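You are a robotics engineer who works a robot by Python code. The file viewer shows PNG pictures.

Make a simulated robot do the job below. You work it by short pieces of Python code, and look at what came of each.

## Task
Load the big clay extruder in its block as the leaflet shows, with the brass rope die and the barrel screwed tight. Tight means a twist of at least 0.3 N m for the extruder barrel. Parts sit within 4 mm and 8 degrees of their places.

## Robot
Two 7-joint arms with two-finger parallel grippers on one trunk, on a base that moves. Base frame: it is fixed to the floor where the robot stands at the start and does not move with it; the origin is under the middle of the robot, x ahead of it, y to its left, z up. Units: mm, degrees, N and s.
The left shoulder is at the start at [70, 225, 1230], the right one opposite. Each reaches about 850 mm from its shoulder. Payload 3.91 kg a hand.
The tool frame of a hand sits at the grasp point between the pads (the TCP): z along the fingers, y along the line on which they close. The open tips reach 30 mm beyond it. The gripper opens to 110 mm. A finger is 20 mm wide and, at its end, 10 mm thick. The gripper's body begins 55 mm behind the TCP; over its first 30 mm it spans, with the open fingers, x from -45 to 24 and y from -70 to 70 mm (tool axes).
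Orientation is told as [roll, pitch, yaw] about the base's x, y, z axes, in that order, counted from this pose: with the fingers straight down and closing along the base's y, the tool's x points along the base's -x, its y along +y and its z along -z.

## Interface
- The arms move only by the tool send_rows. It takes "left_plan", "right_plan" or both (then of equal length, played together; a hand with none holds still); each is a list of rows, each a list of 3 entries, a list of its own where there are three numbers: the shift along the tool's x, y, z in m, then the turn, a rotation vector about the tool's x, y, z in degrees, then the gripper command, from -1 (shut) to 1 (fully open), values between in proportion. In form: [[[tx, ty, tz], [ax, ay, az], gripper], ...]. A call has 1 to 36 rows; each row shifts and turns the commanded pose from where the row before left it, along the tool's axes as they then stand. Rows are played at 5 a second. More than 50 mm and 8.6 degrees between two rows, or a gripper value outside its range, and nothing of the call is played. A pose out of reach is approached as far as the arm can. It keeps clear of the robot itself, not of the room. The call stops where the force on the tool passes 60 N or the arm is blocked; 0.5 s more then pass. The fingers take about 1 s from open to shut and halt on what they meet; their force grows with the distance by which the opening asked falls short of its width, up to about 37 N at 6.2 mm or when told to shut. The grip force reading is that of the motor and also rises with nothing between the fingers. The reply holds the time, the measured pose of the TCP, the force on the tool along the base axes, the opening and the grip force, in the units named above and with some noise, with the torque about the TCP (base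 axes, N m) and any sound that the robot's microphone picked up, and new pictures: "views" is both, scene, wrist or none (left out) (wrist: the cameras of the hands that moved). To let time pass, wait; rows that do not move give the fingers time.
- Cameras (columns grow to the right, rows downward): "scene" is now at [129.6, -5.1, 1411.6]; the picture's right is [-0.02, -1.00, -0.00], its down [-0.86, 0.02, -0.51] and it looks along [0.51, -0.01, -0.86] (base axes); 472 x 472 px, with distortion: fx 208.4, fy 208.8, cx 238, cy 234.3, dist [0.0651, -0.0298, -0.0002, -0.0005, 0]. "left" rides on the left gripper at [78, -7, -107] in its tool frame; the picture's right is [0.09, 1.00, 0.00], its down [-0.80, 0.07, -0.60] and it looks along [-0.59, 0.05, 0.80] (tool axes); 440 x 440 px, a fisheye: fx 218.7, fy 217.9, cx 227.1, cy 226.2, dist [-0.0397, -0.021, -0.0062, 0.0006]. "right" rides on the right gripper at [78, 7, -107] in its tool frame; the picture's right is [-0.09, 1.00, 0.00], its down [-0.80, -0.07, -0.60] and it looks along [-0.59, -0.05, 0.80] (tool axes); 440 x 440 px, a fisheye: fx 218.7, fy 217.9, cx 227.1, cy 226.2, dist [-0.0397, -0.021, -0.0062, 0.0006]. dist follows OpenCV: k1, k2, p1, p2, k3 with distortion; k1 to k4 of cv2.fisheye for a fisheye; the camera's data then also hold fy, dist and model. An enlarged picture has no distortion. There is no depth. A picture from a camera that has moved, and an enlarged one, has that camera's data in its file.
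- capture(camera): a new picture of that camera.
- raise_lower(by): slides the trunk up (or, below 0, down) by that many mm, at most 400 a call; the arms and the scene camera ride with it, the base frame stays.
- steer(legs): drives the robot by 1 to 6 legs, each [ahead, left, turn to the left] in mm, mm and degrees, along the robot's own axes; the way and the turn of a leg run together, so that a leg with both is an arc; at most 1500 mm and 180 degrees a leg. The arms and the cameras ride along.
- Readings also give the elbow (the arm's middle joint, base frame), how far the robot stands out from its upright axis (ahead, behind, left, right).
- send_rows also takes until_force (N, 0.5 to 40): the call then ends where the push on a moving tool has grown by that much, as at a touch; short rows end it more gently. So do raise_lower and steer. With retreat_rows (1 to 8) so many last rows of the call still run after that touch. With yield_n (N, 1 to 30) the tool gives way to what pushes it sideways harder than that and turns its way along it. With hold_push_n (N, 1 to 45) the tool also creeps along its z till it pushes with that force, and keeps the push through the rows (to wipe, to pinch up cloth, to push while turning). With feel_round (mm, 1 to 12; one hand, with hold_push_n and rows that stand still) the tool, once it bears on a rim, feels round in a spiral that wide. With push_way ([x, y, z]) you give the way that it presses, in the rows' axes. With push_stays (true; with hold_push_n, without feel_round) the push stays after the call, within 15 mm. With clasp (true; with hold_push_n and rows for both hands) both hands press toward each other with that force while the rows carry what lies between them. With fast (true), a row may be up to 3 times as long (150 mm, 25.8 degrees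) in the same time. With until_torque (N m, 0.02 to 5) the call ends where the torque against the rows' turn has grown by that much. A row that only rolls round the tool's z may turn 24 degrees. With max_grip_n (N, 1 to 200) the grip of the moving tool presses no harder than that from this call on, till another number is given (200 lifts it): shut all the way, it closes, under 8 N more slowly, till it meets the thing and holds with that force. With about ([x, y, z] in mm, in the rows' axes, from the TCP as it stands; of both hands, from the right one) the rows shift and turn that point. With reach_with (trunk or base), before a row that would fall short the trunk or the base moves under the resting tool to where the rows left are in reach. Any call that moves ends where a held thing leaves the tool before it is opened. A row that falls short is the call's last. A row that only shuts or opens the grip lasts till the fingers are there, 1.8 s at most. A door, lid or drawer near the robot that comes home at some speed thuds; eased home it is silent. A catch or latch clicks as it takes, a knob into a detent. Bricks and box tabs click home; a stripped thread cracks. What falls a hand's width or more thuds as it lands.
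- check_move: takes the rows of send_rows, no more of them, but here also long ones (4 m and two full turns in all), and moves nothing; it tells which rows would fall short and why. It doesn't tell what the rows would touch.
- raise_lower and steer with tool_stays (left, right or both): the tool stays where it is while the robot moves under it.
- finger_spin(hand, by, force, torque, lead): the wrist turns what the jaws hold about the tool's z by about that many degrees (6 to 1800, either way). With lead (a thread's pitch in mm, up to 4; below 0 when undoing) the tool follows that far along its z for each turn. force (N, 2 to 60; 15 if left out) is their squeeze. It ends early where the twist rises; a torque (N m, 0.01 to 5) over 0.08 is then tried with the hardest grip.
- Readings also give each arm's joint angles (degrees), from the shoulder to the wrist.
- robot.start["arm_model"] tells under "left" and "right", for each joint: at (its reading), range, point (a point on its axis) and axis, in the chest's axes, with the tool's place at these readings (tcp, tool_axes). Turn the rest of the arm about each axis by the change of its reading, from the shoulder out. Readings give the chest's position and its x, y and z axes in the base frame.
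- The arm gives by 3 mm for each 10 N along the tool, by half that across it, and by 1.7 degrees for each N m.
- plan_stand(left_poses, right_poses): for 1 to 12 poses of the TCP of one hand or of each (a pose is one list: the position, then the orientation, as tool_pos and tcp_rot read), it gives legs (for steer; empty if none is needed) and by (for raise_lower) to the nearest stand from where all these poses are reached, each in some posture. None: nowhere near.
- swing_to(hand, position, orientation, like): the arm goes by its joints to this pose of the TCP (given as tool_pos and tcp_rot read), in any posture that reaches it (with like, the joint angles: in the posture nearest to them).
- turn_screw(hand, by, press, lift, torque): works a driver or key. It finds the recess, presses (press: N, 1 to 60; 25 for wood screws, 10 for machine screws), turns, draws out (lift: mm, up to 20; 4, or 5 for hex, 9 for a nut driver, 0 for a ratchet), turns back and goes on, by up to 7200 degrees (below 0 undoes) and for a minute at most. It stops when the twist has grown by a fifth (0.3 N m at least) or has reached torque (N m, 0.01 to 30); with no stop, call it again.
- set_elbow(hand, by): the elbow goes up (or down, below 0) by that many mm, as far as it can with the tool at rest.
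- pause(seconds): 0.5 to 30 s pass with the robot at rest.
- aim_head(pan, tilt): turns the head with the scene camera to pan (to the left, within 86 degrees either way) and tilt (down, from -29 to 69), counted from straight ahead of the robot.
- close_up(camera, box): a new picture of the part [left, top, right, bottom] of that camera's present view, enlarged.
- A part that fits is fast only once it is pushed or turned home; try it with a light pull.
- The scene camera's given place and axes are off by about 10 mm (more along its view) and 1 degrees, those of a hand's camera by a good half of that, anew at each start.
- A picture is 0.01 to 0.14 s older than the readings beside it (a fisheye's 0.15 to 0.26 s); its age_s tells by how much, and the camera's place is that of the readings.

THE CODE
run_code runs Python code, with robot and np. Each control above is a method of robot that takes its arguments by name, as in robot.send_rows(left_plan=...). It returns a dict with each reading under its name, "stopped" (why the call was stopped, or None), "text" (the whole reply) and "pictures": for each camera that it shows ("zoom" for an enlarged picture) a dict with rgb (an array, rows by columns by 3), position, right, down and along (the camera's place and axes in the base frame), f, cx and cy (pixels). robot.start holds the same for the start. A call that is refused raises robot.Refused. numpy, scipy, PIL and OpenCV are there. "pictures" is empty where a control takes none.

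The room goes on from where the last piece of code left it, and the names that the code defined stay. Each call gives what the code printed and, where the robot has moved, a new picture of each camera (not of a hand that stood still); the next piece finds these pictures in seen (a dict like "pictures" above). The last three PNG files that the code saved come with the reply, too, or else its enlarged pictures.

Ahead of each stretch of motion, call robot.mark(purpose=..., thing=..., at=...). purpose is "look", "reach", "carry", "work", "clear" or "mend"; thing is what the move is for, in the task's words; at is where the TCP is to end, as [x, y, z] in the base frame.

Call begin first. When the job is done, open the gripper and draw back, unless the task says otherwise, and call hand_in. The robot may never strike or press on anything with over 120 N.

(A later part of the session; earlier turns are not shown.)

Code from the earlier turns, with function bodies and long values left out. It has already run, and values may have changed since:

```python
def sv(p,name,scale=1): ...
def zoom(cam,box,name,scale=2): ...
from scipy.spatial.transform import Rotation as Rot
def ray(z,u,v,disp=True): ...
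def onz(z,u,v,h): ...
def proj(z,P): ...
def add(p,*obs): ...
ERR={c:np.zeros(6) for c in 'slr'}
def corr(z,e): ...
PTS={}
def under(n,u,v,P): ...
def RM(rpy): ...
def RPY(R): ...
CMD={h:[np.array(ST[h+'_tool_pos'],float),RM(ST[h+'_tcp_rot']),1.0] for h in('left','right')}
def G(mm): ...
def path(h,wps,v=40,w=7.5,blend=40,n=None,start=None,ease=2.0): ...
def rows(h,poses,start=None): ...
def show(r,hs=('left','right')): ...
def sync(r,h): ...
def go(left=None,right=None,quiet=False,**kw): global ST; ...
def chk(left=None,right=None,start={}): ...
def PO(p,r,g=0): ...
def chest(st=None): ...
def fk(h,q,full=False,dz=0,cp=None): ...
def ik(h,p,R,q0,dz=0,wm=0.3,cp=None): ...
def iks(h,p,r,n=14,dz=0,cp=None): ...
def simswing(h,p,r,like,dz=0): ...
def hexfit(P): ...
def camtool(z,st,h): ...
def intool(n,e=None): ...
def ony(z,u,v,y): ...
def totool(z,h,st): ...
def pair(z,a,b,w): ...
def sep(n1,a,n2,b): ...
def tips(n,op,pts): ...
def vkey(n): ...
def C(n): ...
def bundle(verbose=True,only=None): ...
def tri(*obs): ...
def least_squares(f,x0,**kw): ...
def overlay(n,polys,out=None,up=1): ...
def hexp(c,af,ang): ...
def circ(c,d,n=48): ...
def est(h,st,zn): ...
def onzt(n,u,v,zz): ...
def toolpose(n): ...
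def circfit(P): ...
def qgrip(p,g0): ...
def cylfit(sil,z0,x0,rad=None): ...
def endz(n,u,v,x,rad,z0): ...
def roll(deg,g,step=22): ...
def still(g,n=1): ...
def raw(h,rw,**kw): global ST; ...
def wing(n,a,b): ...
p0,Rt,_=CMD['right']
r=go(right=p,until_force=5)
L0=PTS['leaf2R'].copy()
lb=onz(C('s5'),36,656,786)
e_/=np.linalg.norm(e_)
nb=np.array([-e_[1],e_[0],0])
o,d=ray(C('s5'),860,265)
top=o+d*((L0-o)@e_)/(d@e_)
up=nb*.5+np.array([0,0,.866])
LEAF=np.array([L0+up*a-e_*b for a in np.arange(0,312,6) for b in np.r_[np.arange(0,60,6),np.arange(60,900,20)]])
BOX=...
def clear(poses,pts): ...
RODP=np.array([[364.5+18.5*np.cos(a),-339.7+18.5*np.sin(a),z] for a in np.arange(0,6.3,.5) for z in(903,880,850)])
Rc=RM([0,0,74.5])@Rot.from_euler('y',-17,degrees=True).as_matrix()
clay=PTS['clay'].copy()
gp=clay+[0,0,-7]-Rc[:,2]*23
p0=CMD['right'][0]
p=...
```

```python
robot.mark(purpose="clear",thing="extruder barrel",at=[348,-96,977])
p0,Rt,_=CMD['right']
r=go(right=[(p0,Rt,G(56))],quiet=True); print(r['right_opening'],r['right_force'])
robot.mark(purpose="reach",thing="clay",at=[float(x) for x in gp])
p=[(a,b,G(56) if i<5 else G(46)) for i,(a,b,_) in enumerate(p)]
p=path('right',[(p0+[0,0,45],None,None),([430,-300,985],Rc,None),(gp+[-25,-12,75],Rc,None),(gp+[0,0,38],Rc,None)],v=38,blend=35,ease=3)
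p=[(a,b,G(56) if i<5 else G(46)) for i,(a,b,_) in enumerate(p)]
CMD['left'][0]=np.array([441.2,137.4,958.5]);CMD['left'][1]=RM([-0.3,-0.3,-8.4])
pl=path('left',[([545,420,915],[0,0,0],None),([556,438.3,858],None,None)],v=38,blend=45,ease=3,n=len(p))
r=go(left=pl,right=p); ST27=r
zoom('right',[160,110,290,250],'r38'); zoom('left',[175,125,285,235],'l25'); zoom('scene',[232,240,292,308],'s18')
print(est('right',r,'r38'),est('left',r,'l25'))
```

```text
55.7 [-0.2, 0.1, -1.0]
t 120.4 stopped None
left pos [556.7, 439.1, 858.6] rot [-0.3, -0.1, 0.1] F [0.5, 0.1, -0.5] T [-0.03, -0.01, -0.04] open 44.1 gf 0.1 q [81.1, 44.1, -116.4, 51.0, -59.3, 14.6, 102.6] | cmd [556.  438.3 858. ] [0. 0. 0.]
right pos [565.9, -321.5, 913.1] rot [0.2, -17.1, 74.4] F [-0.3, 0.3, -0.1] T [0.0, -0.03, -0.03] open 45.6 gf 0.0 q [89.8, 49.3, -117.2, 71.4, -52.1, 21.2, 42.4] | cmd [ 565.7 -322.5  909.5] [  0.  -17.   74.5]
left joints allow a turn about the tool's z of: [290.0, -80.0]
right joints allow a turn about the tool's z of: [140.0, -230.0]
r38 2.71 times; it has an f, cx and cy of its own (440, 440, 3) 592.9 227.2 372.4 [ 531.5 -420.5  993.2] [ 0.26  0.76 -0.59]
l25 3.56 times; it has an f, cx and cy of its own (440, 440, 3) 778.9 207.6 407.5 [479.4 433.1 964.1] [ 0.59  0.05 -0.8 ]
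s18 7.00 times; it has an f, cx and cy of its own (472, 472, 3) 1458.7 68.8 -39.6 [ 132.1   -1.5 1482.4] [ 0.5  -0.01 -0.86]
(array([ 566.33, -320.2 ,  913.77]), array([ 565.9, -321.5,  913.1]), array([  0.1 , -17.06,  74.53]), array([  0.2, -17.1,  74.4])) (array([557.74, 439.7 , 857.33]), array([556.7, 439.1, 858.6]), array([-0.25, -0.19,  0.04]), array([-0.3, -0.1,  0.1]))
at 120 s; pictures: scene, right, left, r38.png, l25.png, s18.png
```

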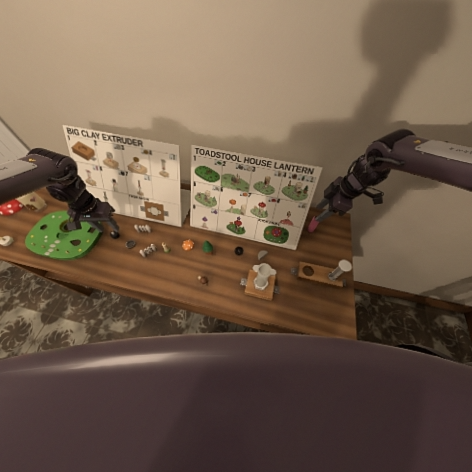

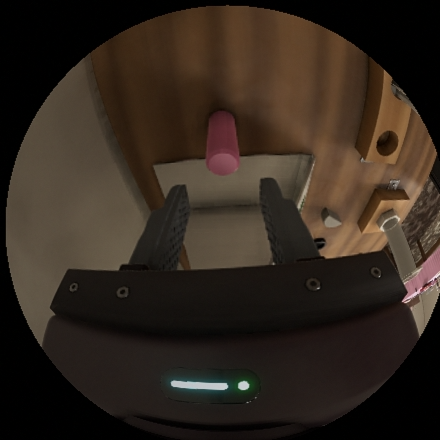

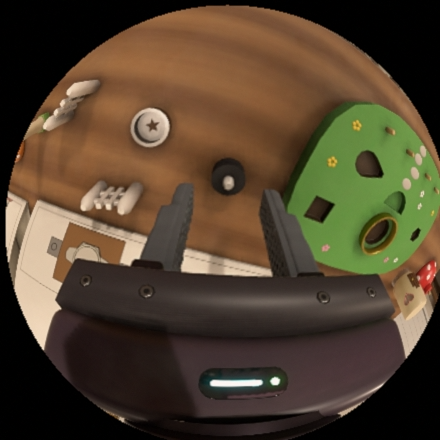

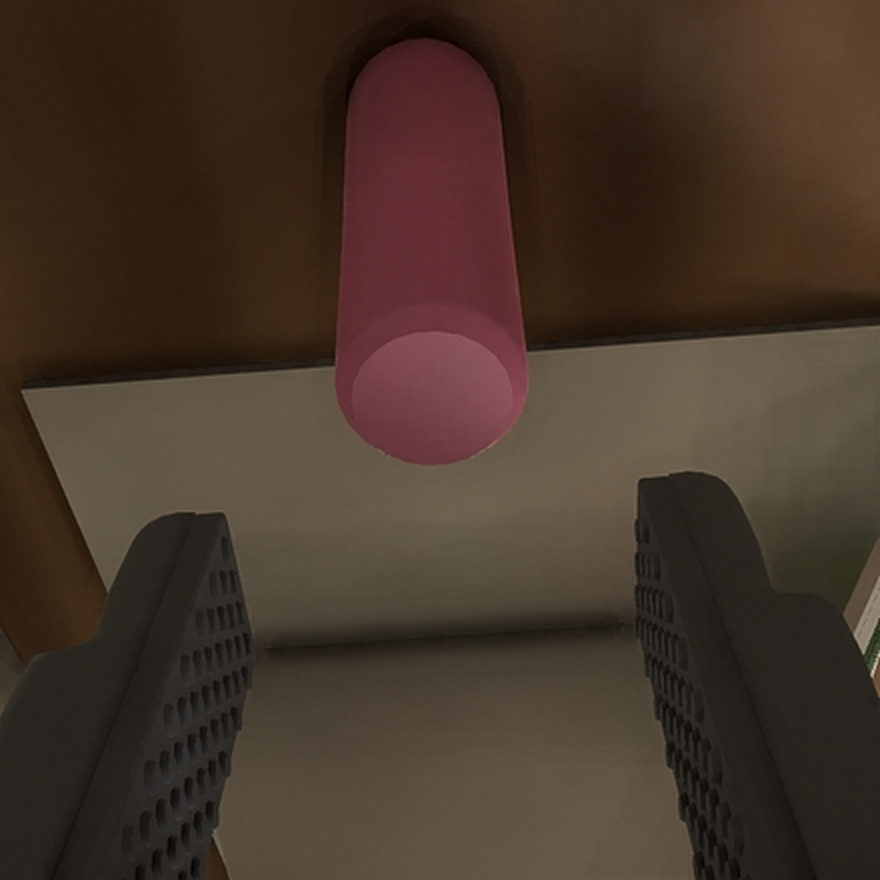

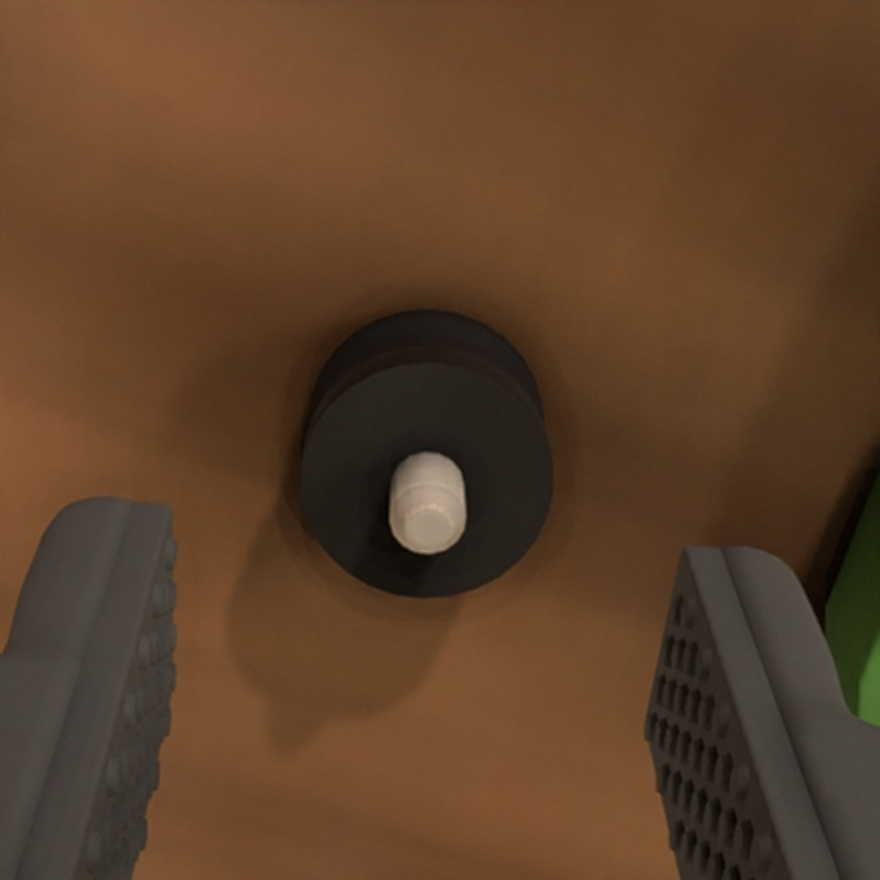

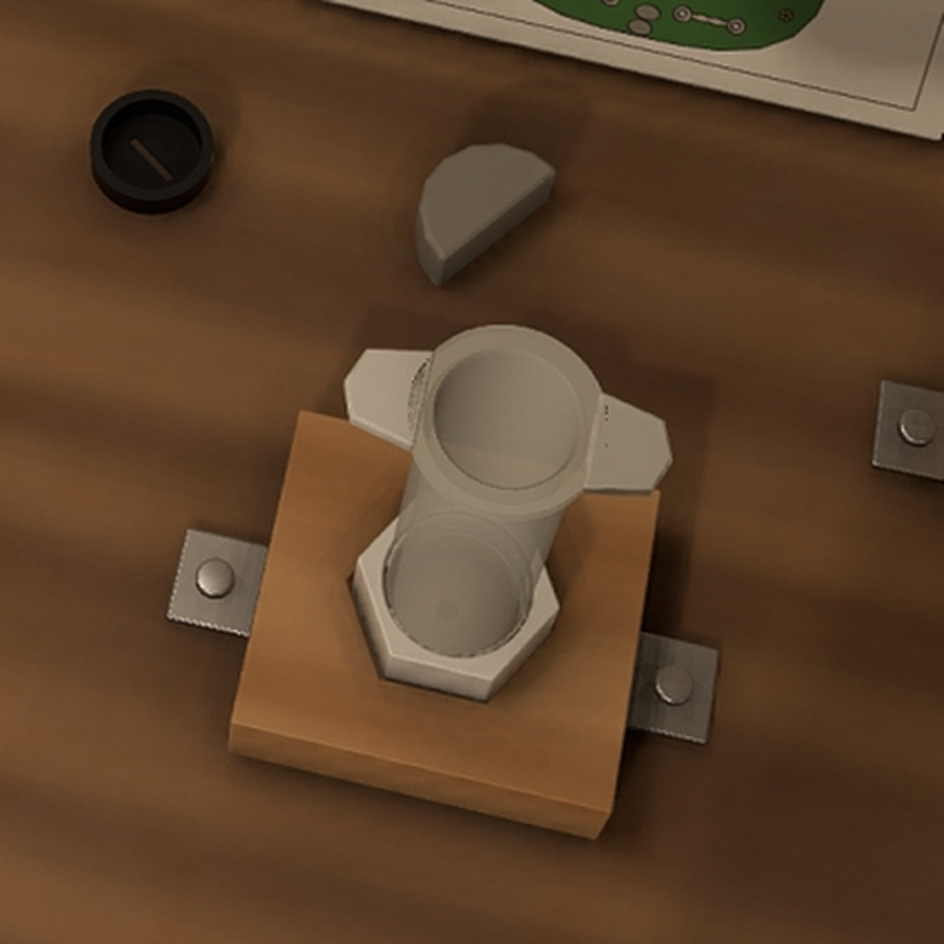

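```python
add('clay',('r38',432,399)); add('pist',('l25',427,481)); add('stud',('l25',428,524))
add('leafB',('r38',22,388),('r7',188,677))
for p_,u,v in [('bFL',300,410),('bNL',232,720),('bNR',612,811),('bFR',660,492)]: add(p_,('s18',u,v))
bundle(verbose=False); print(PTS['clay'],PTS['pist'],PTS['stud'],ERR)
cz=C('r38'); zc=PTS['clay'][2]
print(circfit([onz(cz,u,v,zc) for u,v in[(352,398),(513,395),(432,331),(432,465)]]))
print('base',circfit([onz(cz,u,v,782) for u,v in[(348,100),(499,97),(422,38)]]))
print(cylfit([('r38',347,120),('r38',337,360),('r38',501,115),('r38',525,350),('r7',168,375),('r7',163,580),('r7',284,380),('r7',297,575),('s4',433,522),('s4',546,295),('s4',560,568),('s4',688,345)],850,[567,-316,0,0,12.5]))
print('mouth',circfit([onz(C('s18'),u,v,923.5) for u,v in[(434,410),(581,425),(507,349),(508,489)]]))
print('piston',circfit([onz(C('l25'),u,v,PTS['pist'][2]) for u,v in[(302,480),(553,480),(427,362),(428,597)]]))
tp,tR=toolpose('r38'); print(tp,RPY(tR))
```

```text
[ 567.29 -315.92  857.61] [556.67 440.21 798.61] [556.96 440.25 808.54] {'s': array([11.09,  0.58, -4.5 ,  0.84,  0.37,  0.17]), 'l': array([-1.67, -0.02, 10.6 , -0.1 ,  0.5 ,  0.19]), 'r': array([ 1.2 ,  3.5 , 14.53,  0.42,  0.31,  0.09])}
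(array([ 567.38, -315.44,  857.61]), np.float64(21.11), array([ 0.01,  0.01, -0.01, -0.01]))
base (array([ 567.29, -315.58,  782.  ]), np.float64(26.32), array([ 0.,  0., -0.]))
(array([ 567.01, -316.36,    0.47,    0.37,   12.71]), array([ 0.32, -0.07, -0.06, -0.14, -0.13, -0.02,  0.35,  0.03, -0.4 ,
        0.06, -0.08,  0.15,  0.01,  0.01,  0.  ]))
mouth (array([347.96, -96.77, 923.5 ]), np.float64(30.19), array([-0.08, -0.08,  0.08,  0.08]))
piston (array([557.2 , 440.33, 798.61]), np.float64(27.28), array([-0.05, -0.05,  0.05,  0.05]))
[ 566.28 -320.5   913.57] [  0.09 -17.05  74.54]
at 120 s; pictures: none, as the robot has not moved
```

```python
CMD['right'][0]=np.array([566.1,-320.9,913.2]);CMD['right'][1]=RM([0.1,-17.05,74.5])
gp=np.array([567.3,-315.7,848.6])-Rc[:,2]*23
p=path('right',[(gp+[0,0,20],Rc,None),(gp,Rc,None)],v=16,blend=6)
p=[(a,b,G(38)) for a,b,_ in p]; p+=[p[-1],(gp,Rc,-1.0),(gp,Rc,-1.0)]
r=go(right=p,max_grip_n=6); ST28=r
zoom('right',[160,100,290,250],'r39'); print(est('right',r,'r39'))
```

```text
t 124.1 stopped None
right pos [566.0, -323.1, 868.6] rot [-0.2, -16.8, 74.8] F [-0.4, 0.1, 0.0] T [-0.01, -0.02, -0.02] open 24.8 gf 7.5 q [84.6, 46.0, -119.1, 66.0, -46.4, 22.0, 42.1] | cmd [ 565.5 -322.2  870.6] [  0.  -17.   74.5]
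right joints allow a turn about the tool's z of: [150.0, -230.0]
r39 2.47 times; it has an f, cx and cy of its own (440, 440, 3) 540.1 226.7 378.4 [ 532.1 -423.7  949.3] [ 0.26  0.76 -0.6 ]
(array([ 566.69, -323.73,  869.36]), array([ 566. , -323.1,  868.6]), array([  0.06, -16.78,  74.64]), array([ -0.2, -16.8,  74.8]))
at 124 s; pictures: scene, right, r39.png
```

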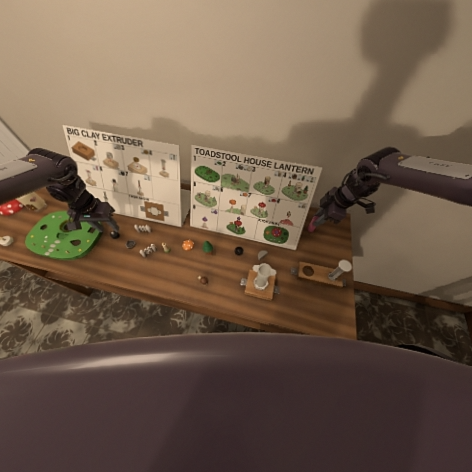

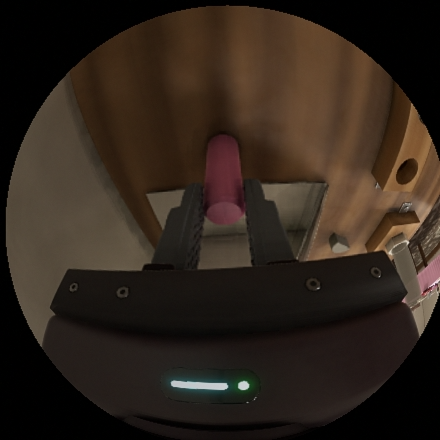

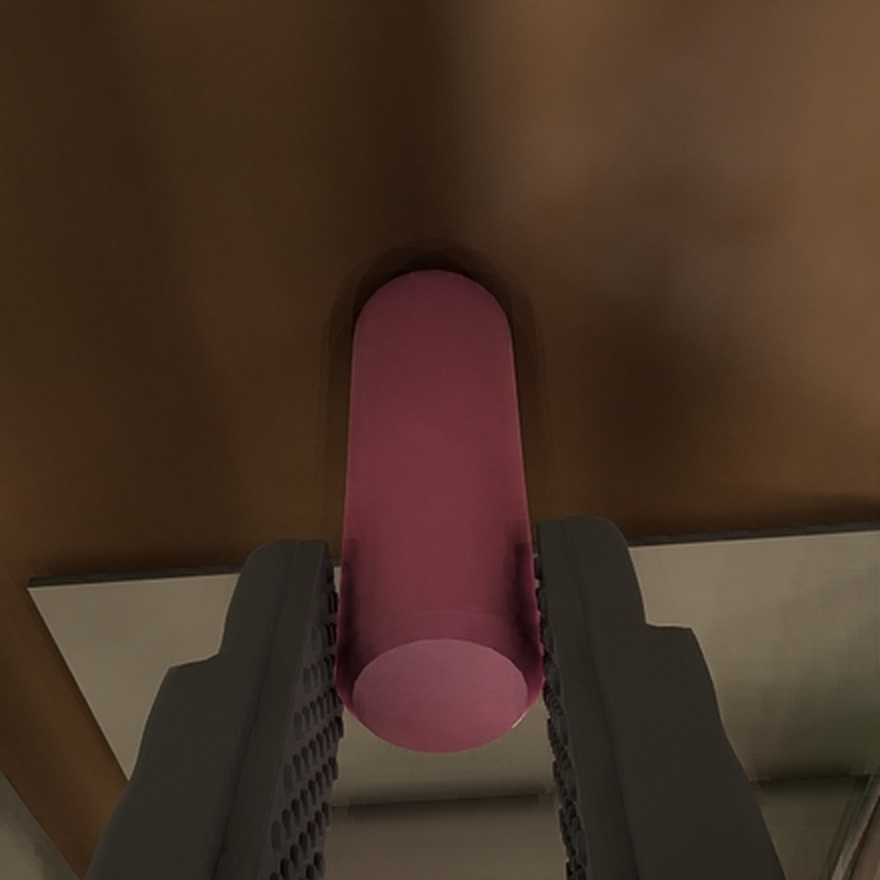

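```python
CMD['right'][0]=np.array([566.1,-323.1,869.3]);CMD['right'][1]=RM([-0.05,-16.8,74.7]); Rc2=CMD['right'][1]
p=path('right',[([560,-327,915],None,None),([455,-300,1010],None,None),([360,-125,1045],None,None),([346.7,-104.2,1030],None,None)],v=38,blend=35,ease=3)
print(len(p),clear(p,LEAF),[x[0].round(0).tolist() for x in p])
robot.mark(purpose="carry",thing="clay",at=[347,-104,958])
r=go(right=p); ST29=r
zoom('right',[180,90,270,180],'r40'); zoom('scene',[232,240,292,308],'s19'); print(est('right',r,'r40'))
```

```text
15 (16.7, 0, 2) [[565.0, -324.0, 875.0], [563.0, -325.0, 892.0], [554.0, -325.0, 918.0], [530.0, -319.0, 942.0], [504.0, -313.0, 966.0], [479.0, -306.0, 989.0], [456.0, -293.0, 1007.0], [437.0, -267.0, 1017.0], [421.0, -237.0, 1023.0], [404.0, -206.0, 1029.0], [388.0, -176.0, 1035.0], [371.0, -146.0, 1041.0], [357.0, -121.0, 1041.0], [349.0, -108.0, 1033.0], [347.0, -104.0, 1030.0]]
t 127.7 stopped None
right pos [346.4, -105.7, 1027.1] rot [-0.2, -16.8, 74.8] F [0.9, -0.2, -0.1] T [-0.02, 0.01, 0.0] open 24.8 gf 7.6 q [104.0, 52.9, -109.6, 135.7, -61.5, -2.2, 96.3] | cmd [ 346.7 -104.2 1030. ] [ -0.  -16.8  74.7]
right joints allow a turn about the tool's z of: [80.0, -270.0]
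r40 3.70 times; it has an f, cx and cy of its own (440, 440, 3) 809.8 229.6 614.6 [ 312.1 -204.4 1106.9] [ 0.26  0.76 -0.6 ]
s19 7.00 times; it has an f, cx and cy of its own (472, 472, 3) 1458.7 68.8 -39.6 [ 131.1   -0.7 1481. ] [ 0.5  -0.01 -0.86]
(array([ 346.83, -104.54, 1026.88]), array([ 346.4, -105.7, 1027.1]), array([ -0.05, -16.72,  74.67]), array([ -0.2, -16.8,  74.8]))
at 128 s; pictures: scene, right, r40.png, s19.png
```

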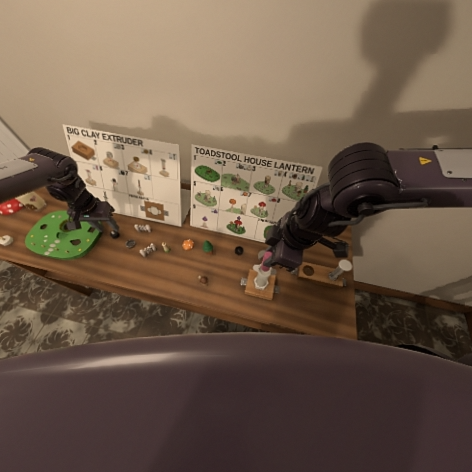

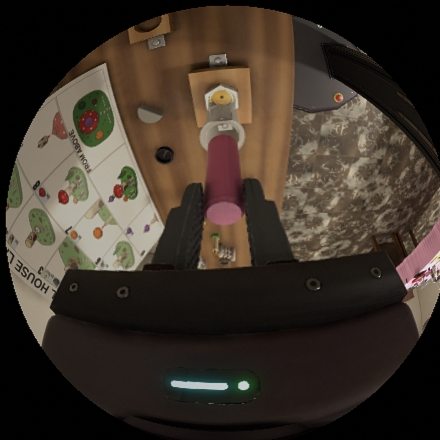

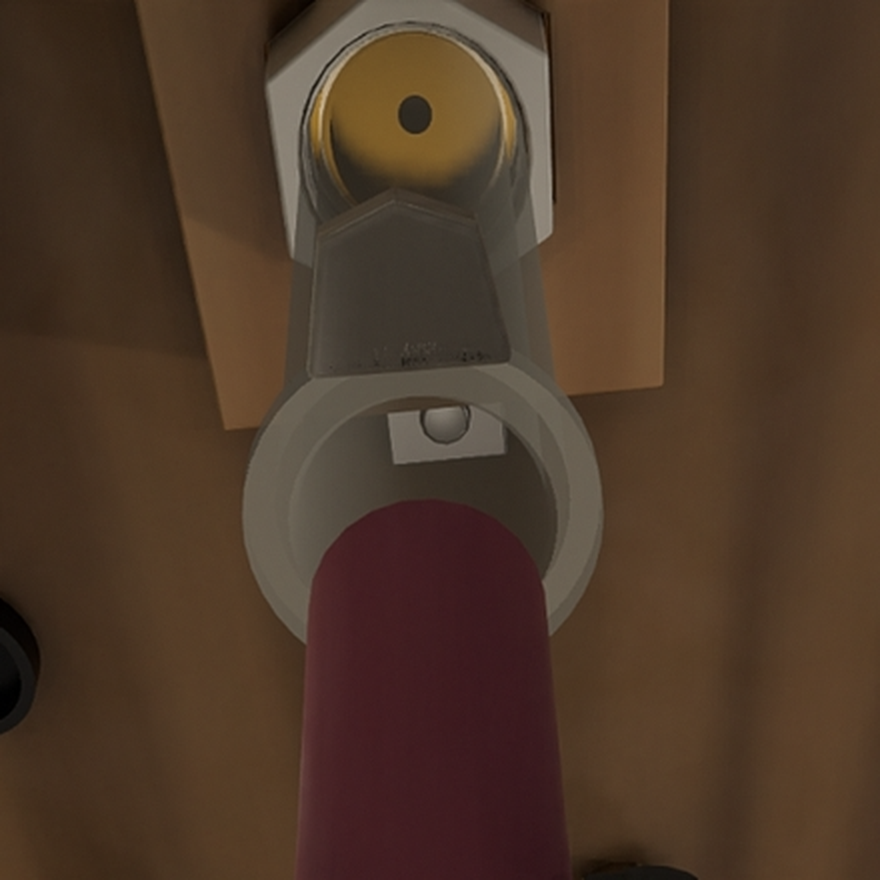

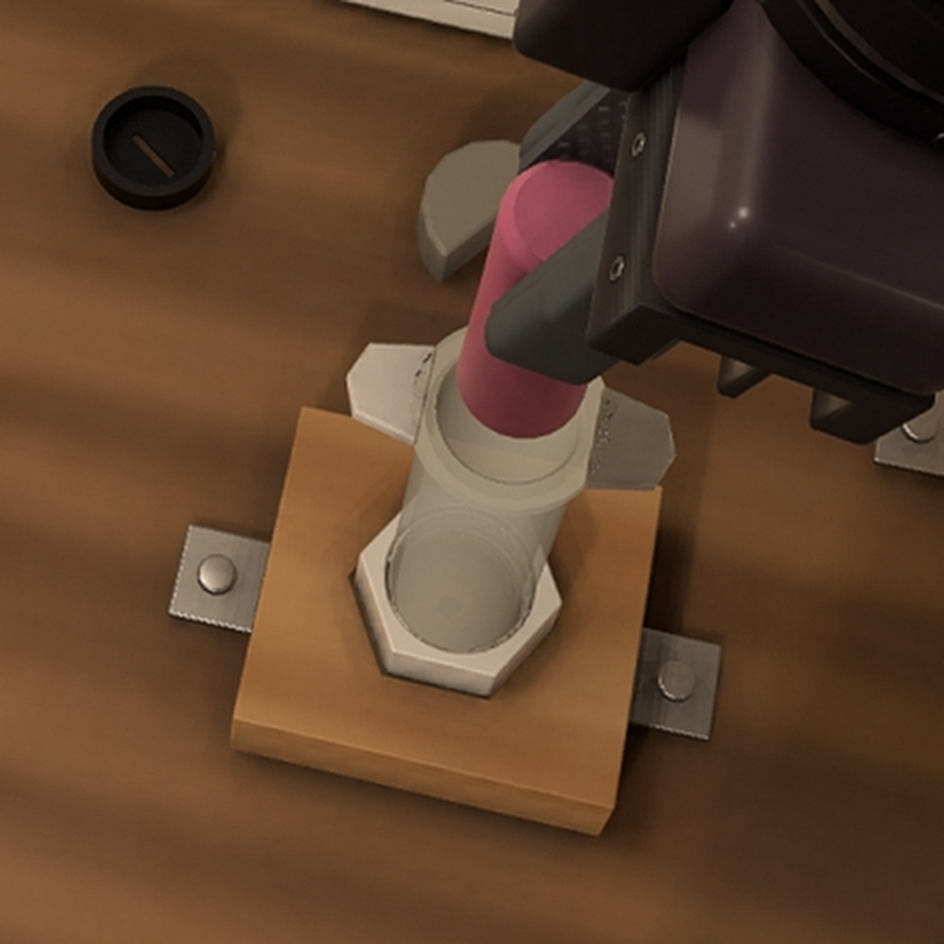

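```python
cz=C('r40')
print('mouth',circfit([onz(cz,u,v,923.5) for u,v in[(289,520),(558,515),(420,397)]]),'flange',circfit([onz(cz,u,v,923) for u,v in[(243,520),(603,510),(290,625),(565,620)]]))
print('clay',circfit([onz(cz,u,v,940) for u,v in[(311,590),(546,585),(425,499)]]))
cz=C('s19')
print('mouth',circfit([onz(cz,u,v,923.5) for u,v in[(437,405),(512,483),(575,440)]]),'clay',circfit([onz(cz,u,v,940) for u,v in[(458,370),(525,438),(583,398)]]))
print(cylfit([('r40',308,620),('r40',297,870),('r40',549,620),('r40',571,870),('s19',462,350),('s19',498,220),('s19',585,392)],940,[347,-96,0,0,12.5],12.9))
```

```text
mouth (array([349.16, -96.2 , 923.5 ]), np.float64(31.12), array([0., 0., 0.])) flange (array([348.93, -96.65, 923.  ]), np.float64(41.5), array([ 0.1 , -0.1 , -0.13,  0.12]))
clay (array([348.85, -96.09, 940.  ]), np.float64(26.16), array([-0., -0., -0.]))
mouth (array([347.41, -96.14, 923.5 ]), np.float64(28.81), array([ 0., -0., -0.])) clay (array([348.86, -97.24, 940.  ]), np.float64(25.36), array([ 0., -0., -0.]))
(array([348.63, -97.02,  -0.02,  -1.17,  12.5 ]), array([-0.  , -0.35,  0.01, -0.34, -0.24, -0.06, -0.22, -0.  , -0.02,
        0.  ]))
at 128 s; pictures: none, as the robot has not moved
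```

```python
CMD['right'][0]=np.array([346.6,-105.0,1027.5]); Rt=CMD['right'][1]
p=[(np.array([346.4,-104.5,z]),Rt,-1.0) for z in list(np.arange(1023,960,-5.0))+[959.5]]
r=go(right=p,until_force=3); ST30=r
z=zoom('right',[160,120,290,260],'r41')
```

```text
t 131.0 stopped None
right pos [347.8, -102.9, 958.9] rot [-0.2, -16.8, 74.8] F [-0.2, -1.2, -0.9] T [-0.03, -0.02, 0.01] open 24.8 gf 7.6 q [93.8, 50.4, -114.5, 129.9, -54.4, -12.2, 88.8] | cmd [ 346.4 -104.5  959.5] [ -0.  -16.8  74.7]
right joints allow a turn about the tool's z of: [80.0, -270.0]
r41 2.78 times; it has an f, cx and cy of its own (440, 440, 3) 608.5 227.2 341.2 [ 312.4 -202.1 1038.9] [ 0.26  0.76 -0.6 ]
at 131 s; pictures: scene, right, r41.png
```

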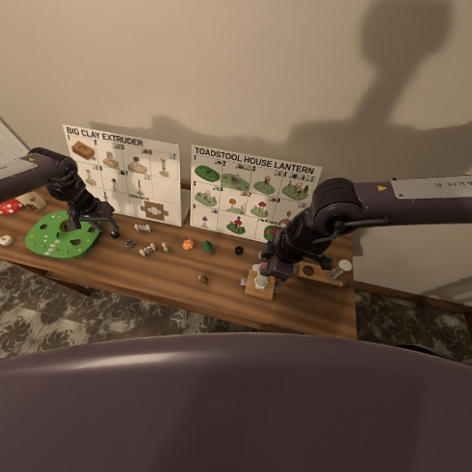

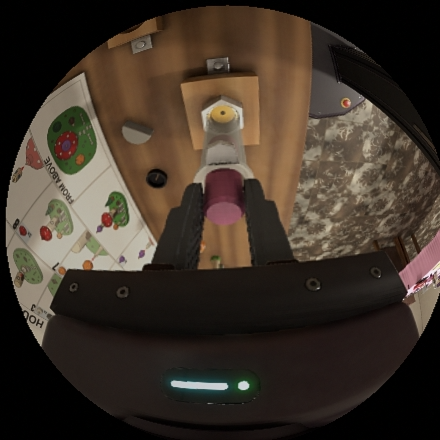

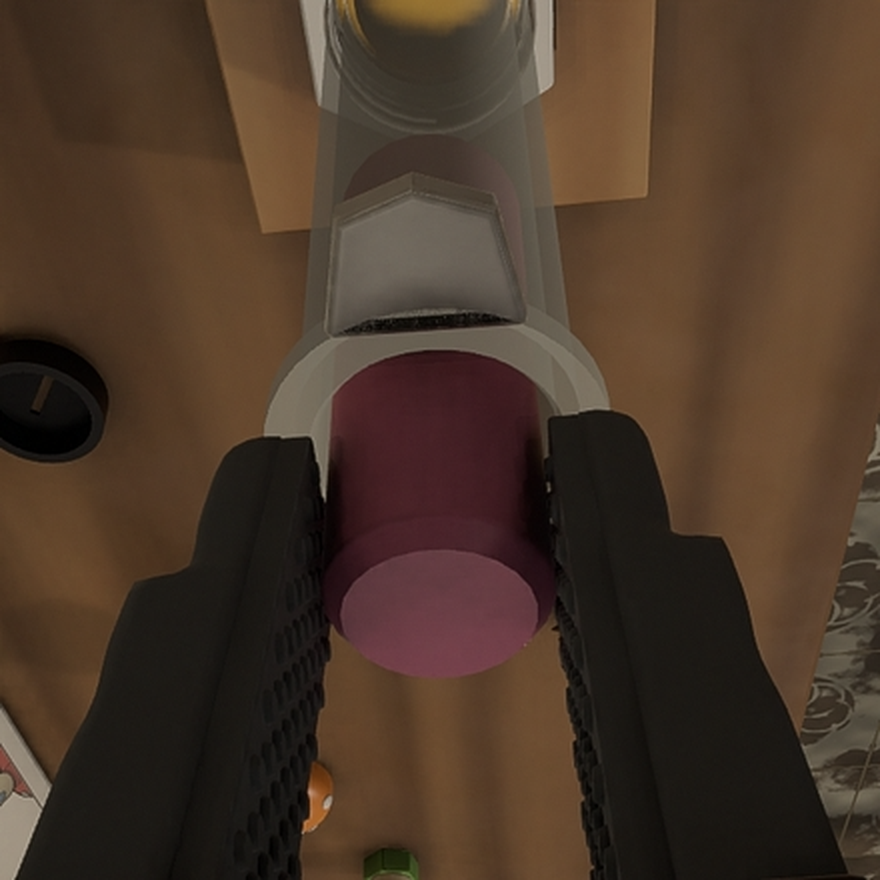

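```python
robot.mark(purpose="clear",thing="clay",at=[347,-110,985])
p0,Rt,_=CMD['right']
r=go(right=[(p0,Rt,G(50)),(p0,Rt,G(50))]); ST31=r
z=zoom('right',[175,90,275,230],'r42'); zoom('scene',[232,240,292,308],'s20');
```

```text
t 132.2 stopped None
right pos [347.7, -103.0, 959.3] rot [-0.6, -16.8, 74.7] F [-0.8, 0.6, -1.6] T [0.02, 0.01, 0.0] open 49.9 gf 0.0 q [93.8, 50.5, -114.5, 130.2, -54.4, -12.8, 88.8] | cmd [ 346.4 -104.5  959.5] [ -0.  -16.8  74.7]
right joints allow a turn about the tool's z of: [80.0, -270.0]
r42 2.57 times; it has an f, cx and cy of its own (440, 440, 3) 563.1 226.8 429.9 [ 311.6 -202.  1039.8] [ 0.27  0.76 -0.6 ]
s20 7.00 times; it has an f, cx and cy of its own (472, 472, 3) 1458.7 68.8 -39.6 [ 131.1   -0.6 1481. ] [ 0.5  -0.01 -0.86]
at 132 s; pictures: scene, right, r42.png, s20.png
```

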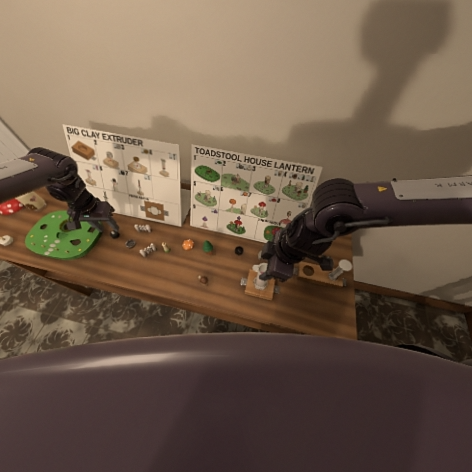

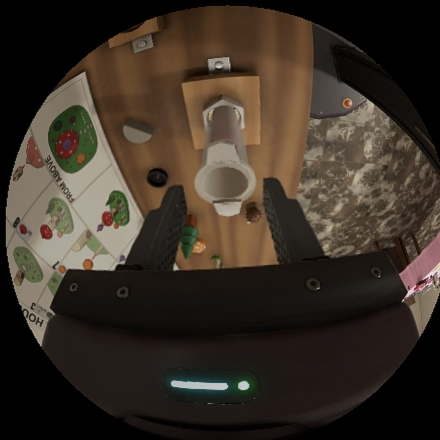

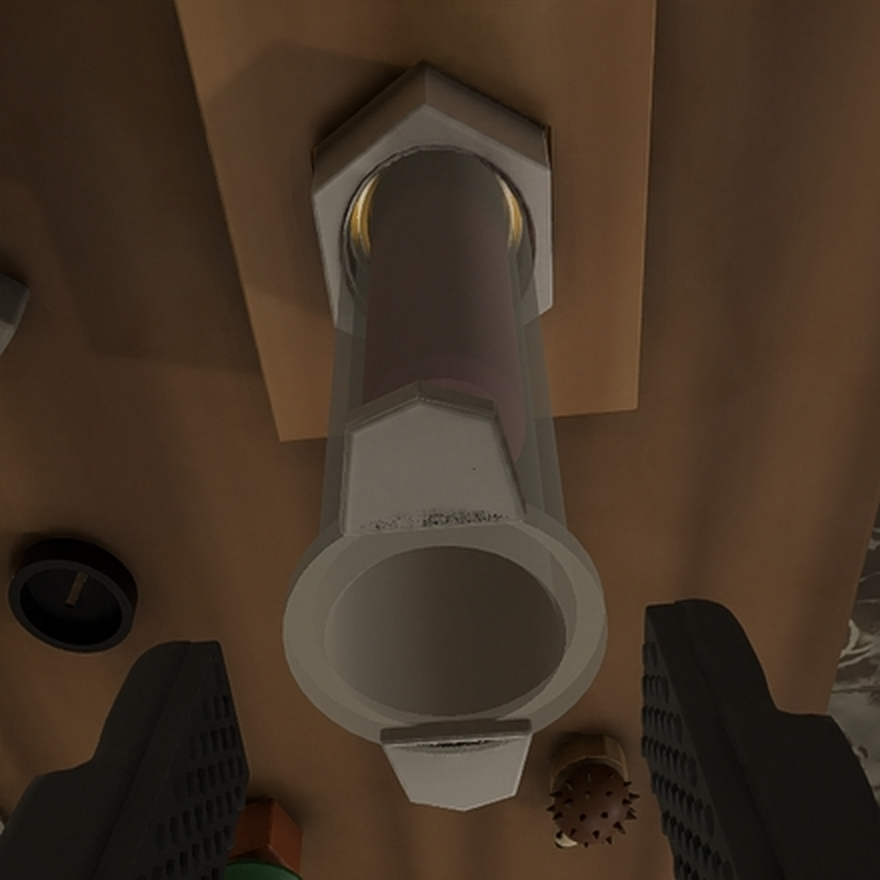

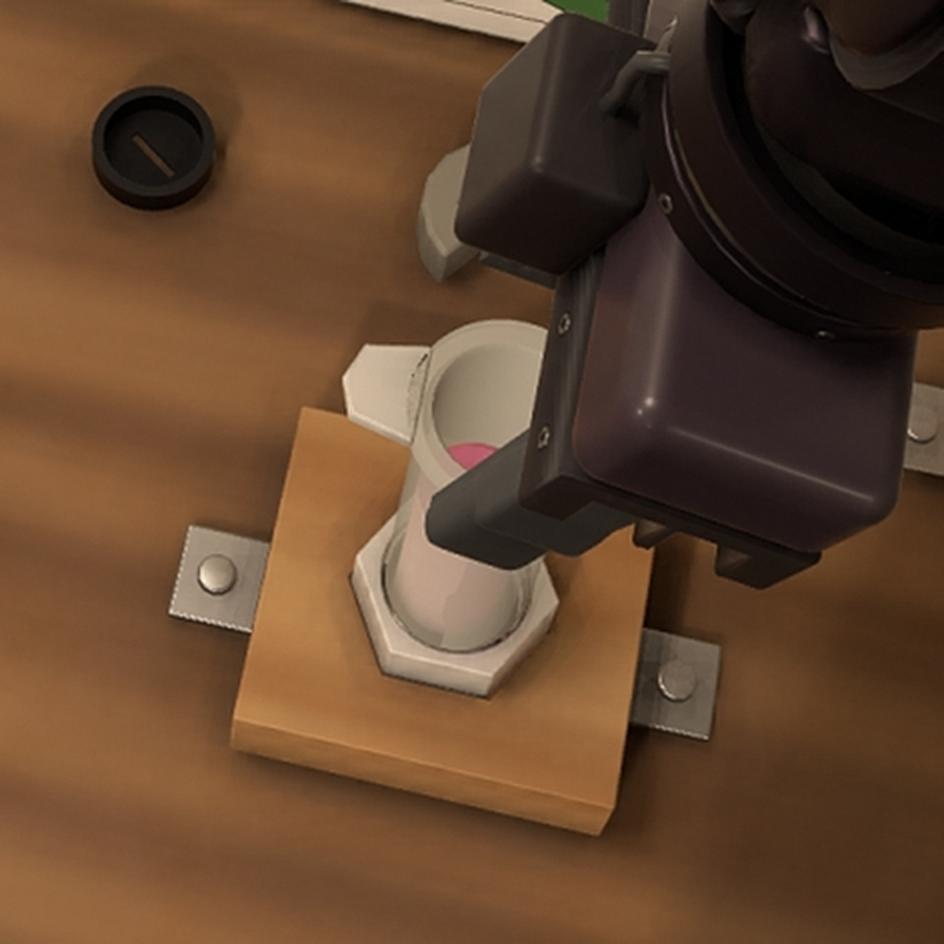

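```python
def edgez(n,u,v,c,rad):
    o,d=ray(C(n),u,v); out=[]
    zs=np.arange(800,1050,.2); P=o+d*((zs-o[2])/d[2])[:,None]; f=np.hypot(P[:,0]-c[0],P[:,1]-c[1])-rad
    return [round(float(zs[i]),1) for i in range(len(zs)-1) if f[i]*f[i+1]<0]
print(circfit([onz(C('r42'),u,v,923.5) for u,v in[(325,635),(566,628),(443,545),(447,716)]]))
print('clay top',edgez('r42',440,378,[348,-95.7],10.6),edgez('s20',478,443,[347.8,-95.9],10.6))
robot.mark(purpose="reach",thing="piston",at=[557,440,821])
CMD['right'][0]=np.array([347.3,-103.3,959.4])
pr=path('right',[([348,-112,985],None,None),([360,-290,985],[0,0,75],None),([364.5,-339.7,958],None,None)],v=38,blend=35,ease=2.5)
pr=[(a,b,G(50) if i<4 else G(56)) for i,(a,b,_) in enumerate(pr)]
CMD['left'][0]=np.array([557.2,439.4,857.9]);CMD['left'][1]=RM([-0.25,-0.15,0.05])
pl=path('left',[([557,440.3,838],[0,0,0],None),([557,440.3,820.8],None,None)],v=8,blend=4,n=len(pr))
pl=[(a,b,G(38)) for a,b,_ in pl]
r=go(left=pl,right=pr); ST32=r
zoom('left',[175,145,285,255],'l26'); zoom('right',[165,110,290,240],'r43'); zoom('scene',[240,250,284,300],'s21')
print(est('left',r,'l26'),est('right',r,'r43'))
```

```text
(array([347.58, -95.89, 923.5 ]), np.float64(29.87), array([ 0.54,  0.54, -0.6 , -0.52]))
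clay top [842.4, 879.6] [879.4, 928.2]
t 134.8 stopped None
left pos [557.6, 439.5, 821.3] rot [0.1, 0.0, 0.0] F [-0.1, -1.1, 0.0] T [-0.02, -0.02, 0.0] open 37.2 gf 0.0 q [75.7, 38.7, -118.6, 42.5, -54.7, 18.1, 102.7] | cmd [557.  440.3 820.8] [0. 0. 0.]
right pos [363.5, -338.8, 957.9] rot [-0.3, -0.2, 74.8] F [-0.5, 0.1, -0.6] T [-0.02, -0.02, 0.02] open 55.9 gf 0.0 q [100.7, 77.9, -118.9, 119.8, -72.3, -7.4, 55.2] | cmd [ 364.5 -339.7  958. ] [ 0.  0. 75.]
left joints allow a turn about the tool's z of: [290.0, -100.0]
right joints allow a turn about the tool's z of: [110.0, -230.0]
l26 3.69 times; it has an f, cx and cy of its own (440, 440, 3) 807.0 207.7 328.2 [480.5 433.1 926.3] [ 0.59  0.05 -0.8 ]
r43 2.92 times; it has an f, cx and cy of its own (440, 440, 3) 637.9 218.4 398.1 [ 337.9 -412.2 1064.4] [ 0.21  0.56 -0.8 ]
s21 9.52 times; it has an f, cx and cy of its own (472, 472, 3) 1984.3 8.1 -149.3 [ 130.7   -1.8 1485.4] [ 0.5  -0.01 -0.86]
(array([558.39, 440.2 , 819.22]), array([557.6, 439.5, 821.3]), array([ 0.09,  0.06, -0.05]), array([0.1, 0. , 0. ])) (array([ 365.47, -338.73,  957.52]), array([ 363.5, -338.8,  957.9]), array([-0.31, -0.06, 74.98]), array([-0.3, -0.2, 74.8]))
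at 135 s; pictures: scene, right, left, l26.png, r43.png, s21.png
```

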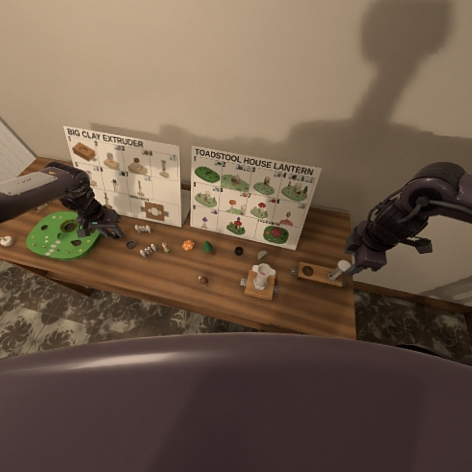

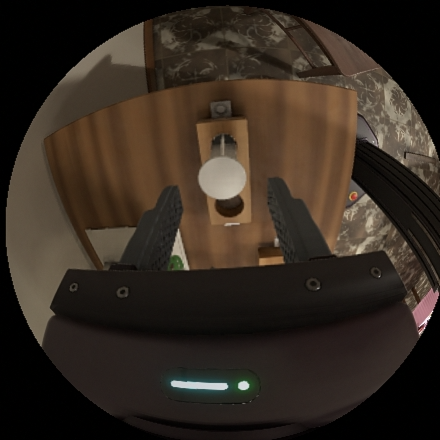

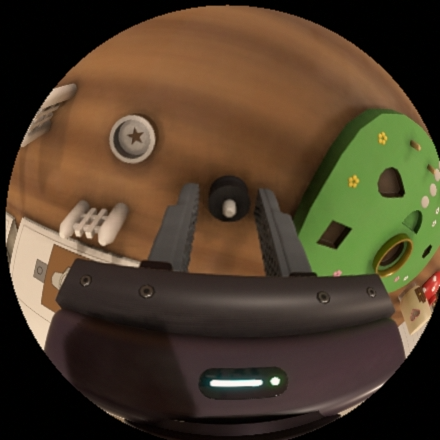

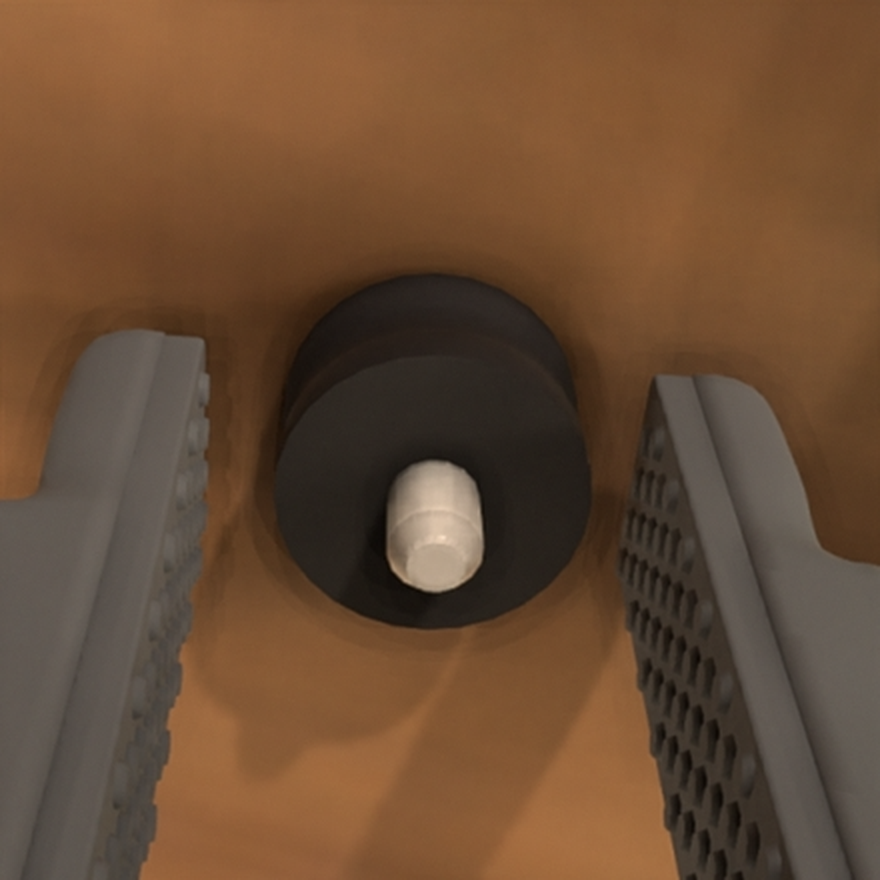

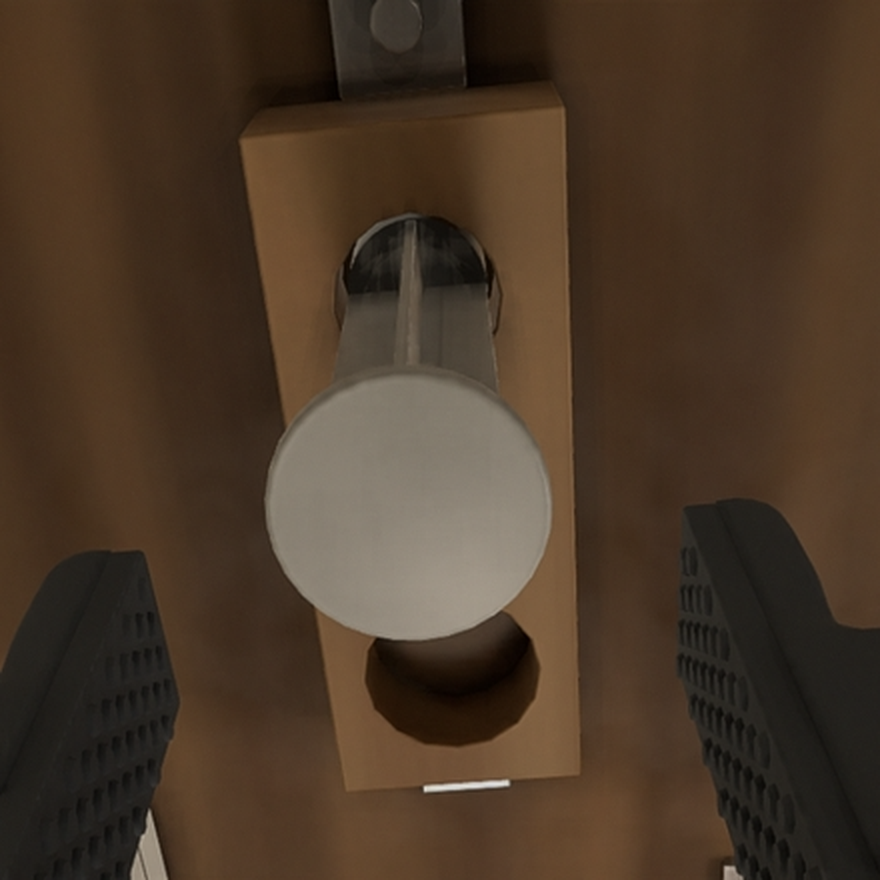

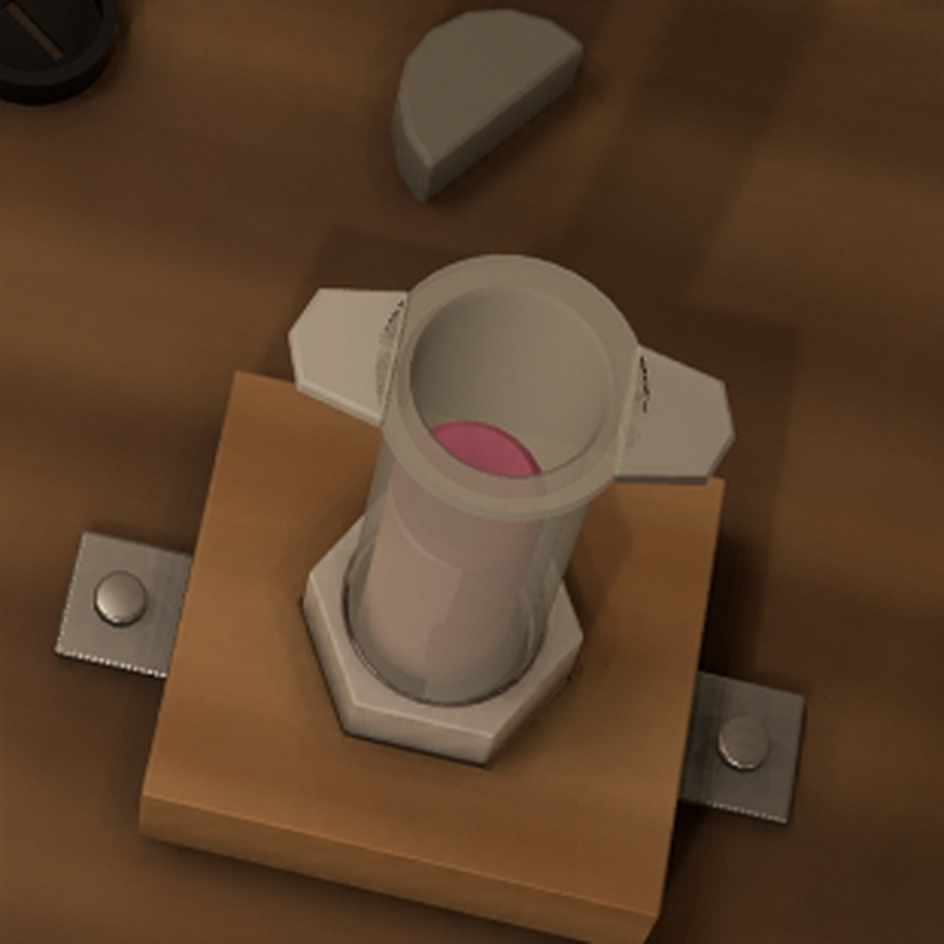

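```python
for zz in(20,21.5,23): print(circfit([onzt('l26',u,v,zz) for u,v in[(276,490),(591,490),(433,355),(435,629)]]))
p0,Rt,_=CMD['left']
r=go(left=[(p0,Rt,-1.0),(p0,Rt,-1.0)],max_grip_n=6); ST33=r
z=zoom('left',[175,145,285,255],'l27')
```

```text
(array([ 0.83,  0.98, 20.  ]), np.float64(26.94), array([-0.06, -0.06,  0.06,  0.05]))
(array([-0.07,  1.09, 21.5 ]), np.float64(27.28), array([-0.06, -0.06,  0.06,  0.05]))
(array([-0.96,  1.21, 23.  ]), np.float64(27.62), array([-0.06, -0.06,  0.06,  0.05]))
t 136.1 stopped None
left pos [555.5, 439.6, 820.2] rot [0.1, 0.2, 0.1] F [0.0, -0.3, -0.6] T [-0.01, 0.01, 0.0] open 26.8 gf 8.2 q [75.7, 38.6, -118.7, 42.4, -54.8, 18.2, 102.6] | cmd [557.  440.3 820.8] [0. 0. 0.]
left joints allow a turn about the tool's z of: [290.0, -100.0]
l27 3.69 times; it has an f, cx and cy of its own (440, 440, 3) 807.0 207.7 328.2 [479.8 433.5 927.9] [ 0.59  0.05 -0.81]
at 136 s; pictures: scene, left, l27.png
```

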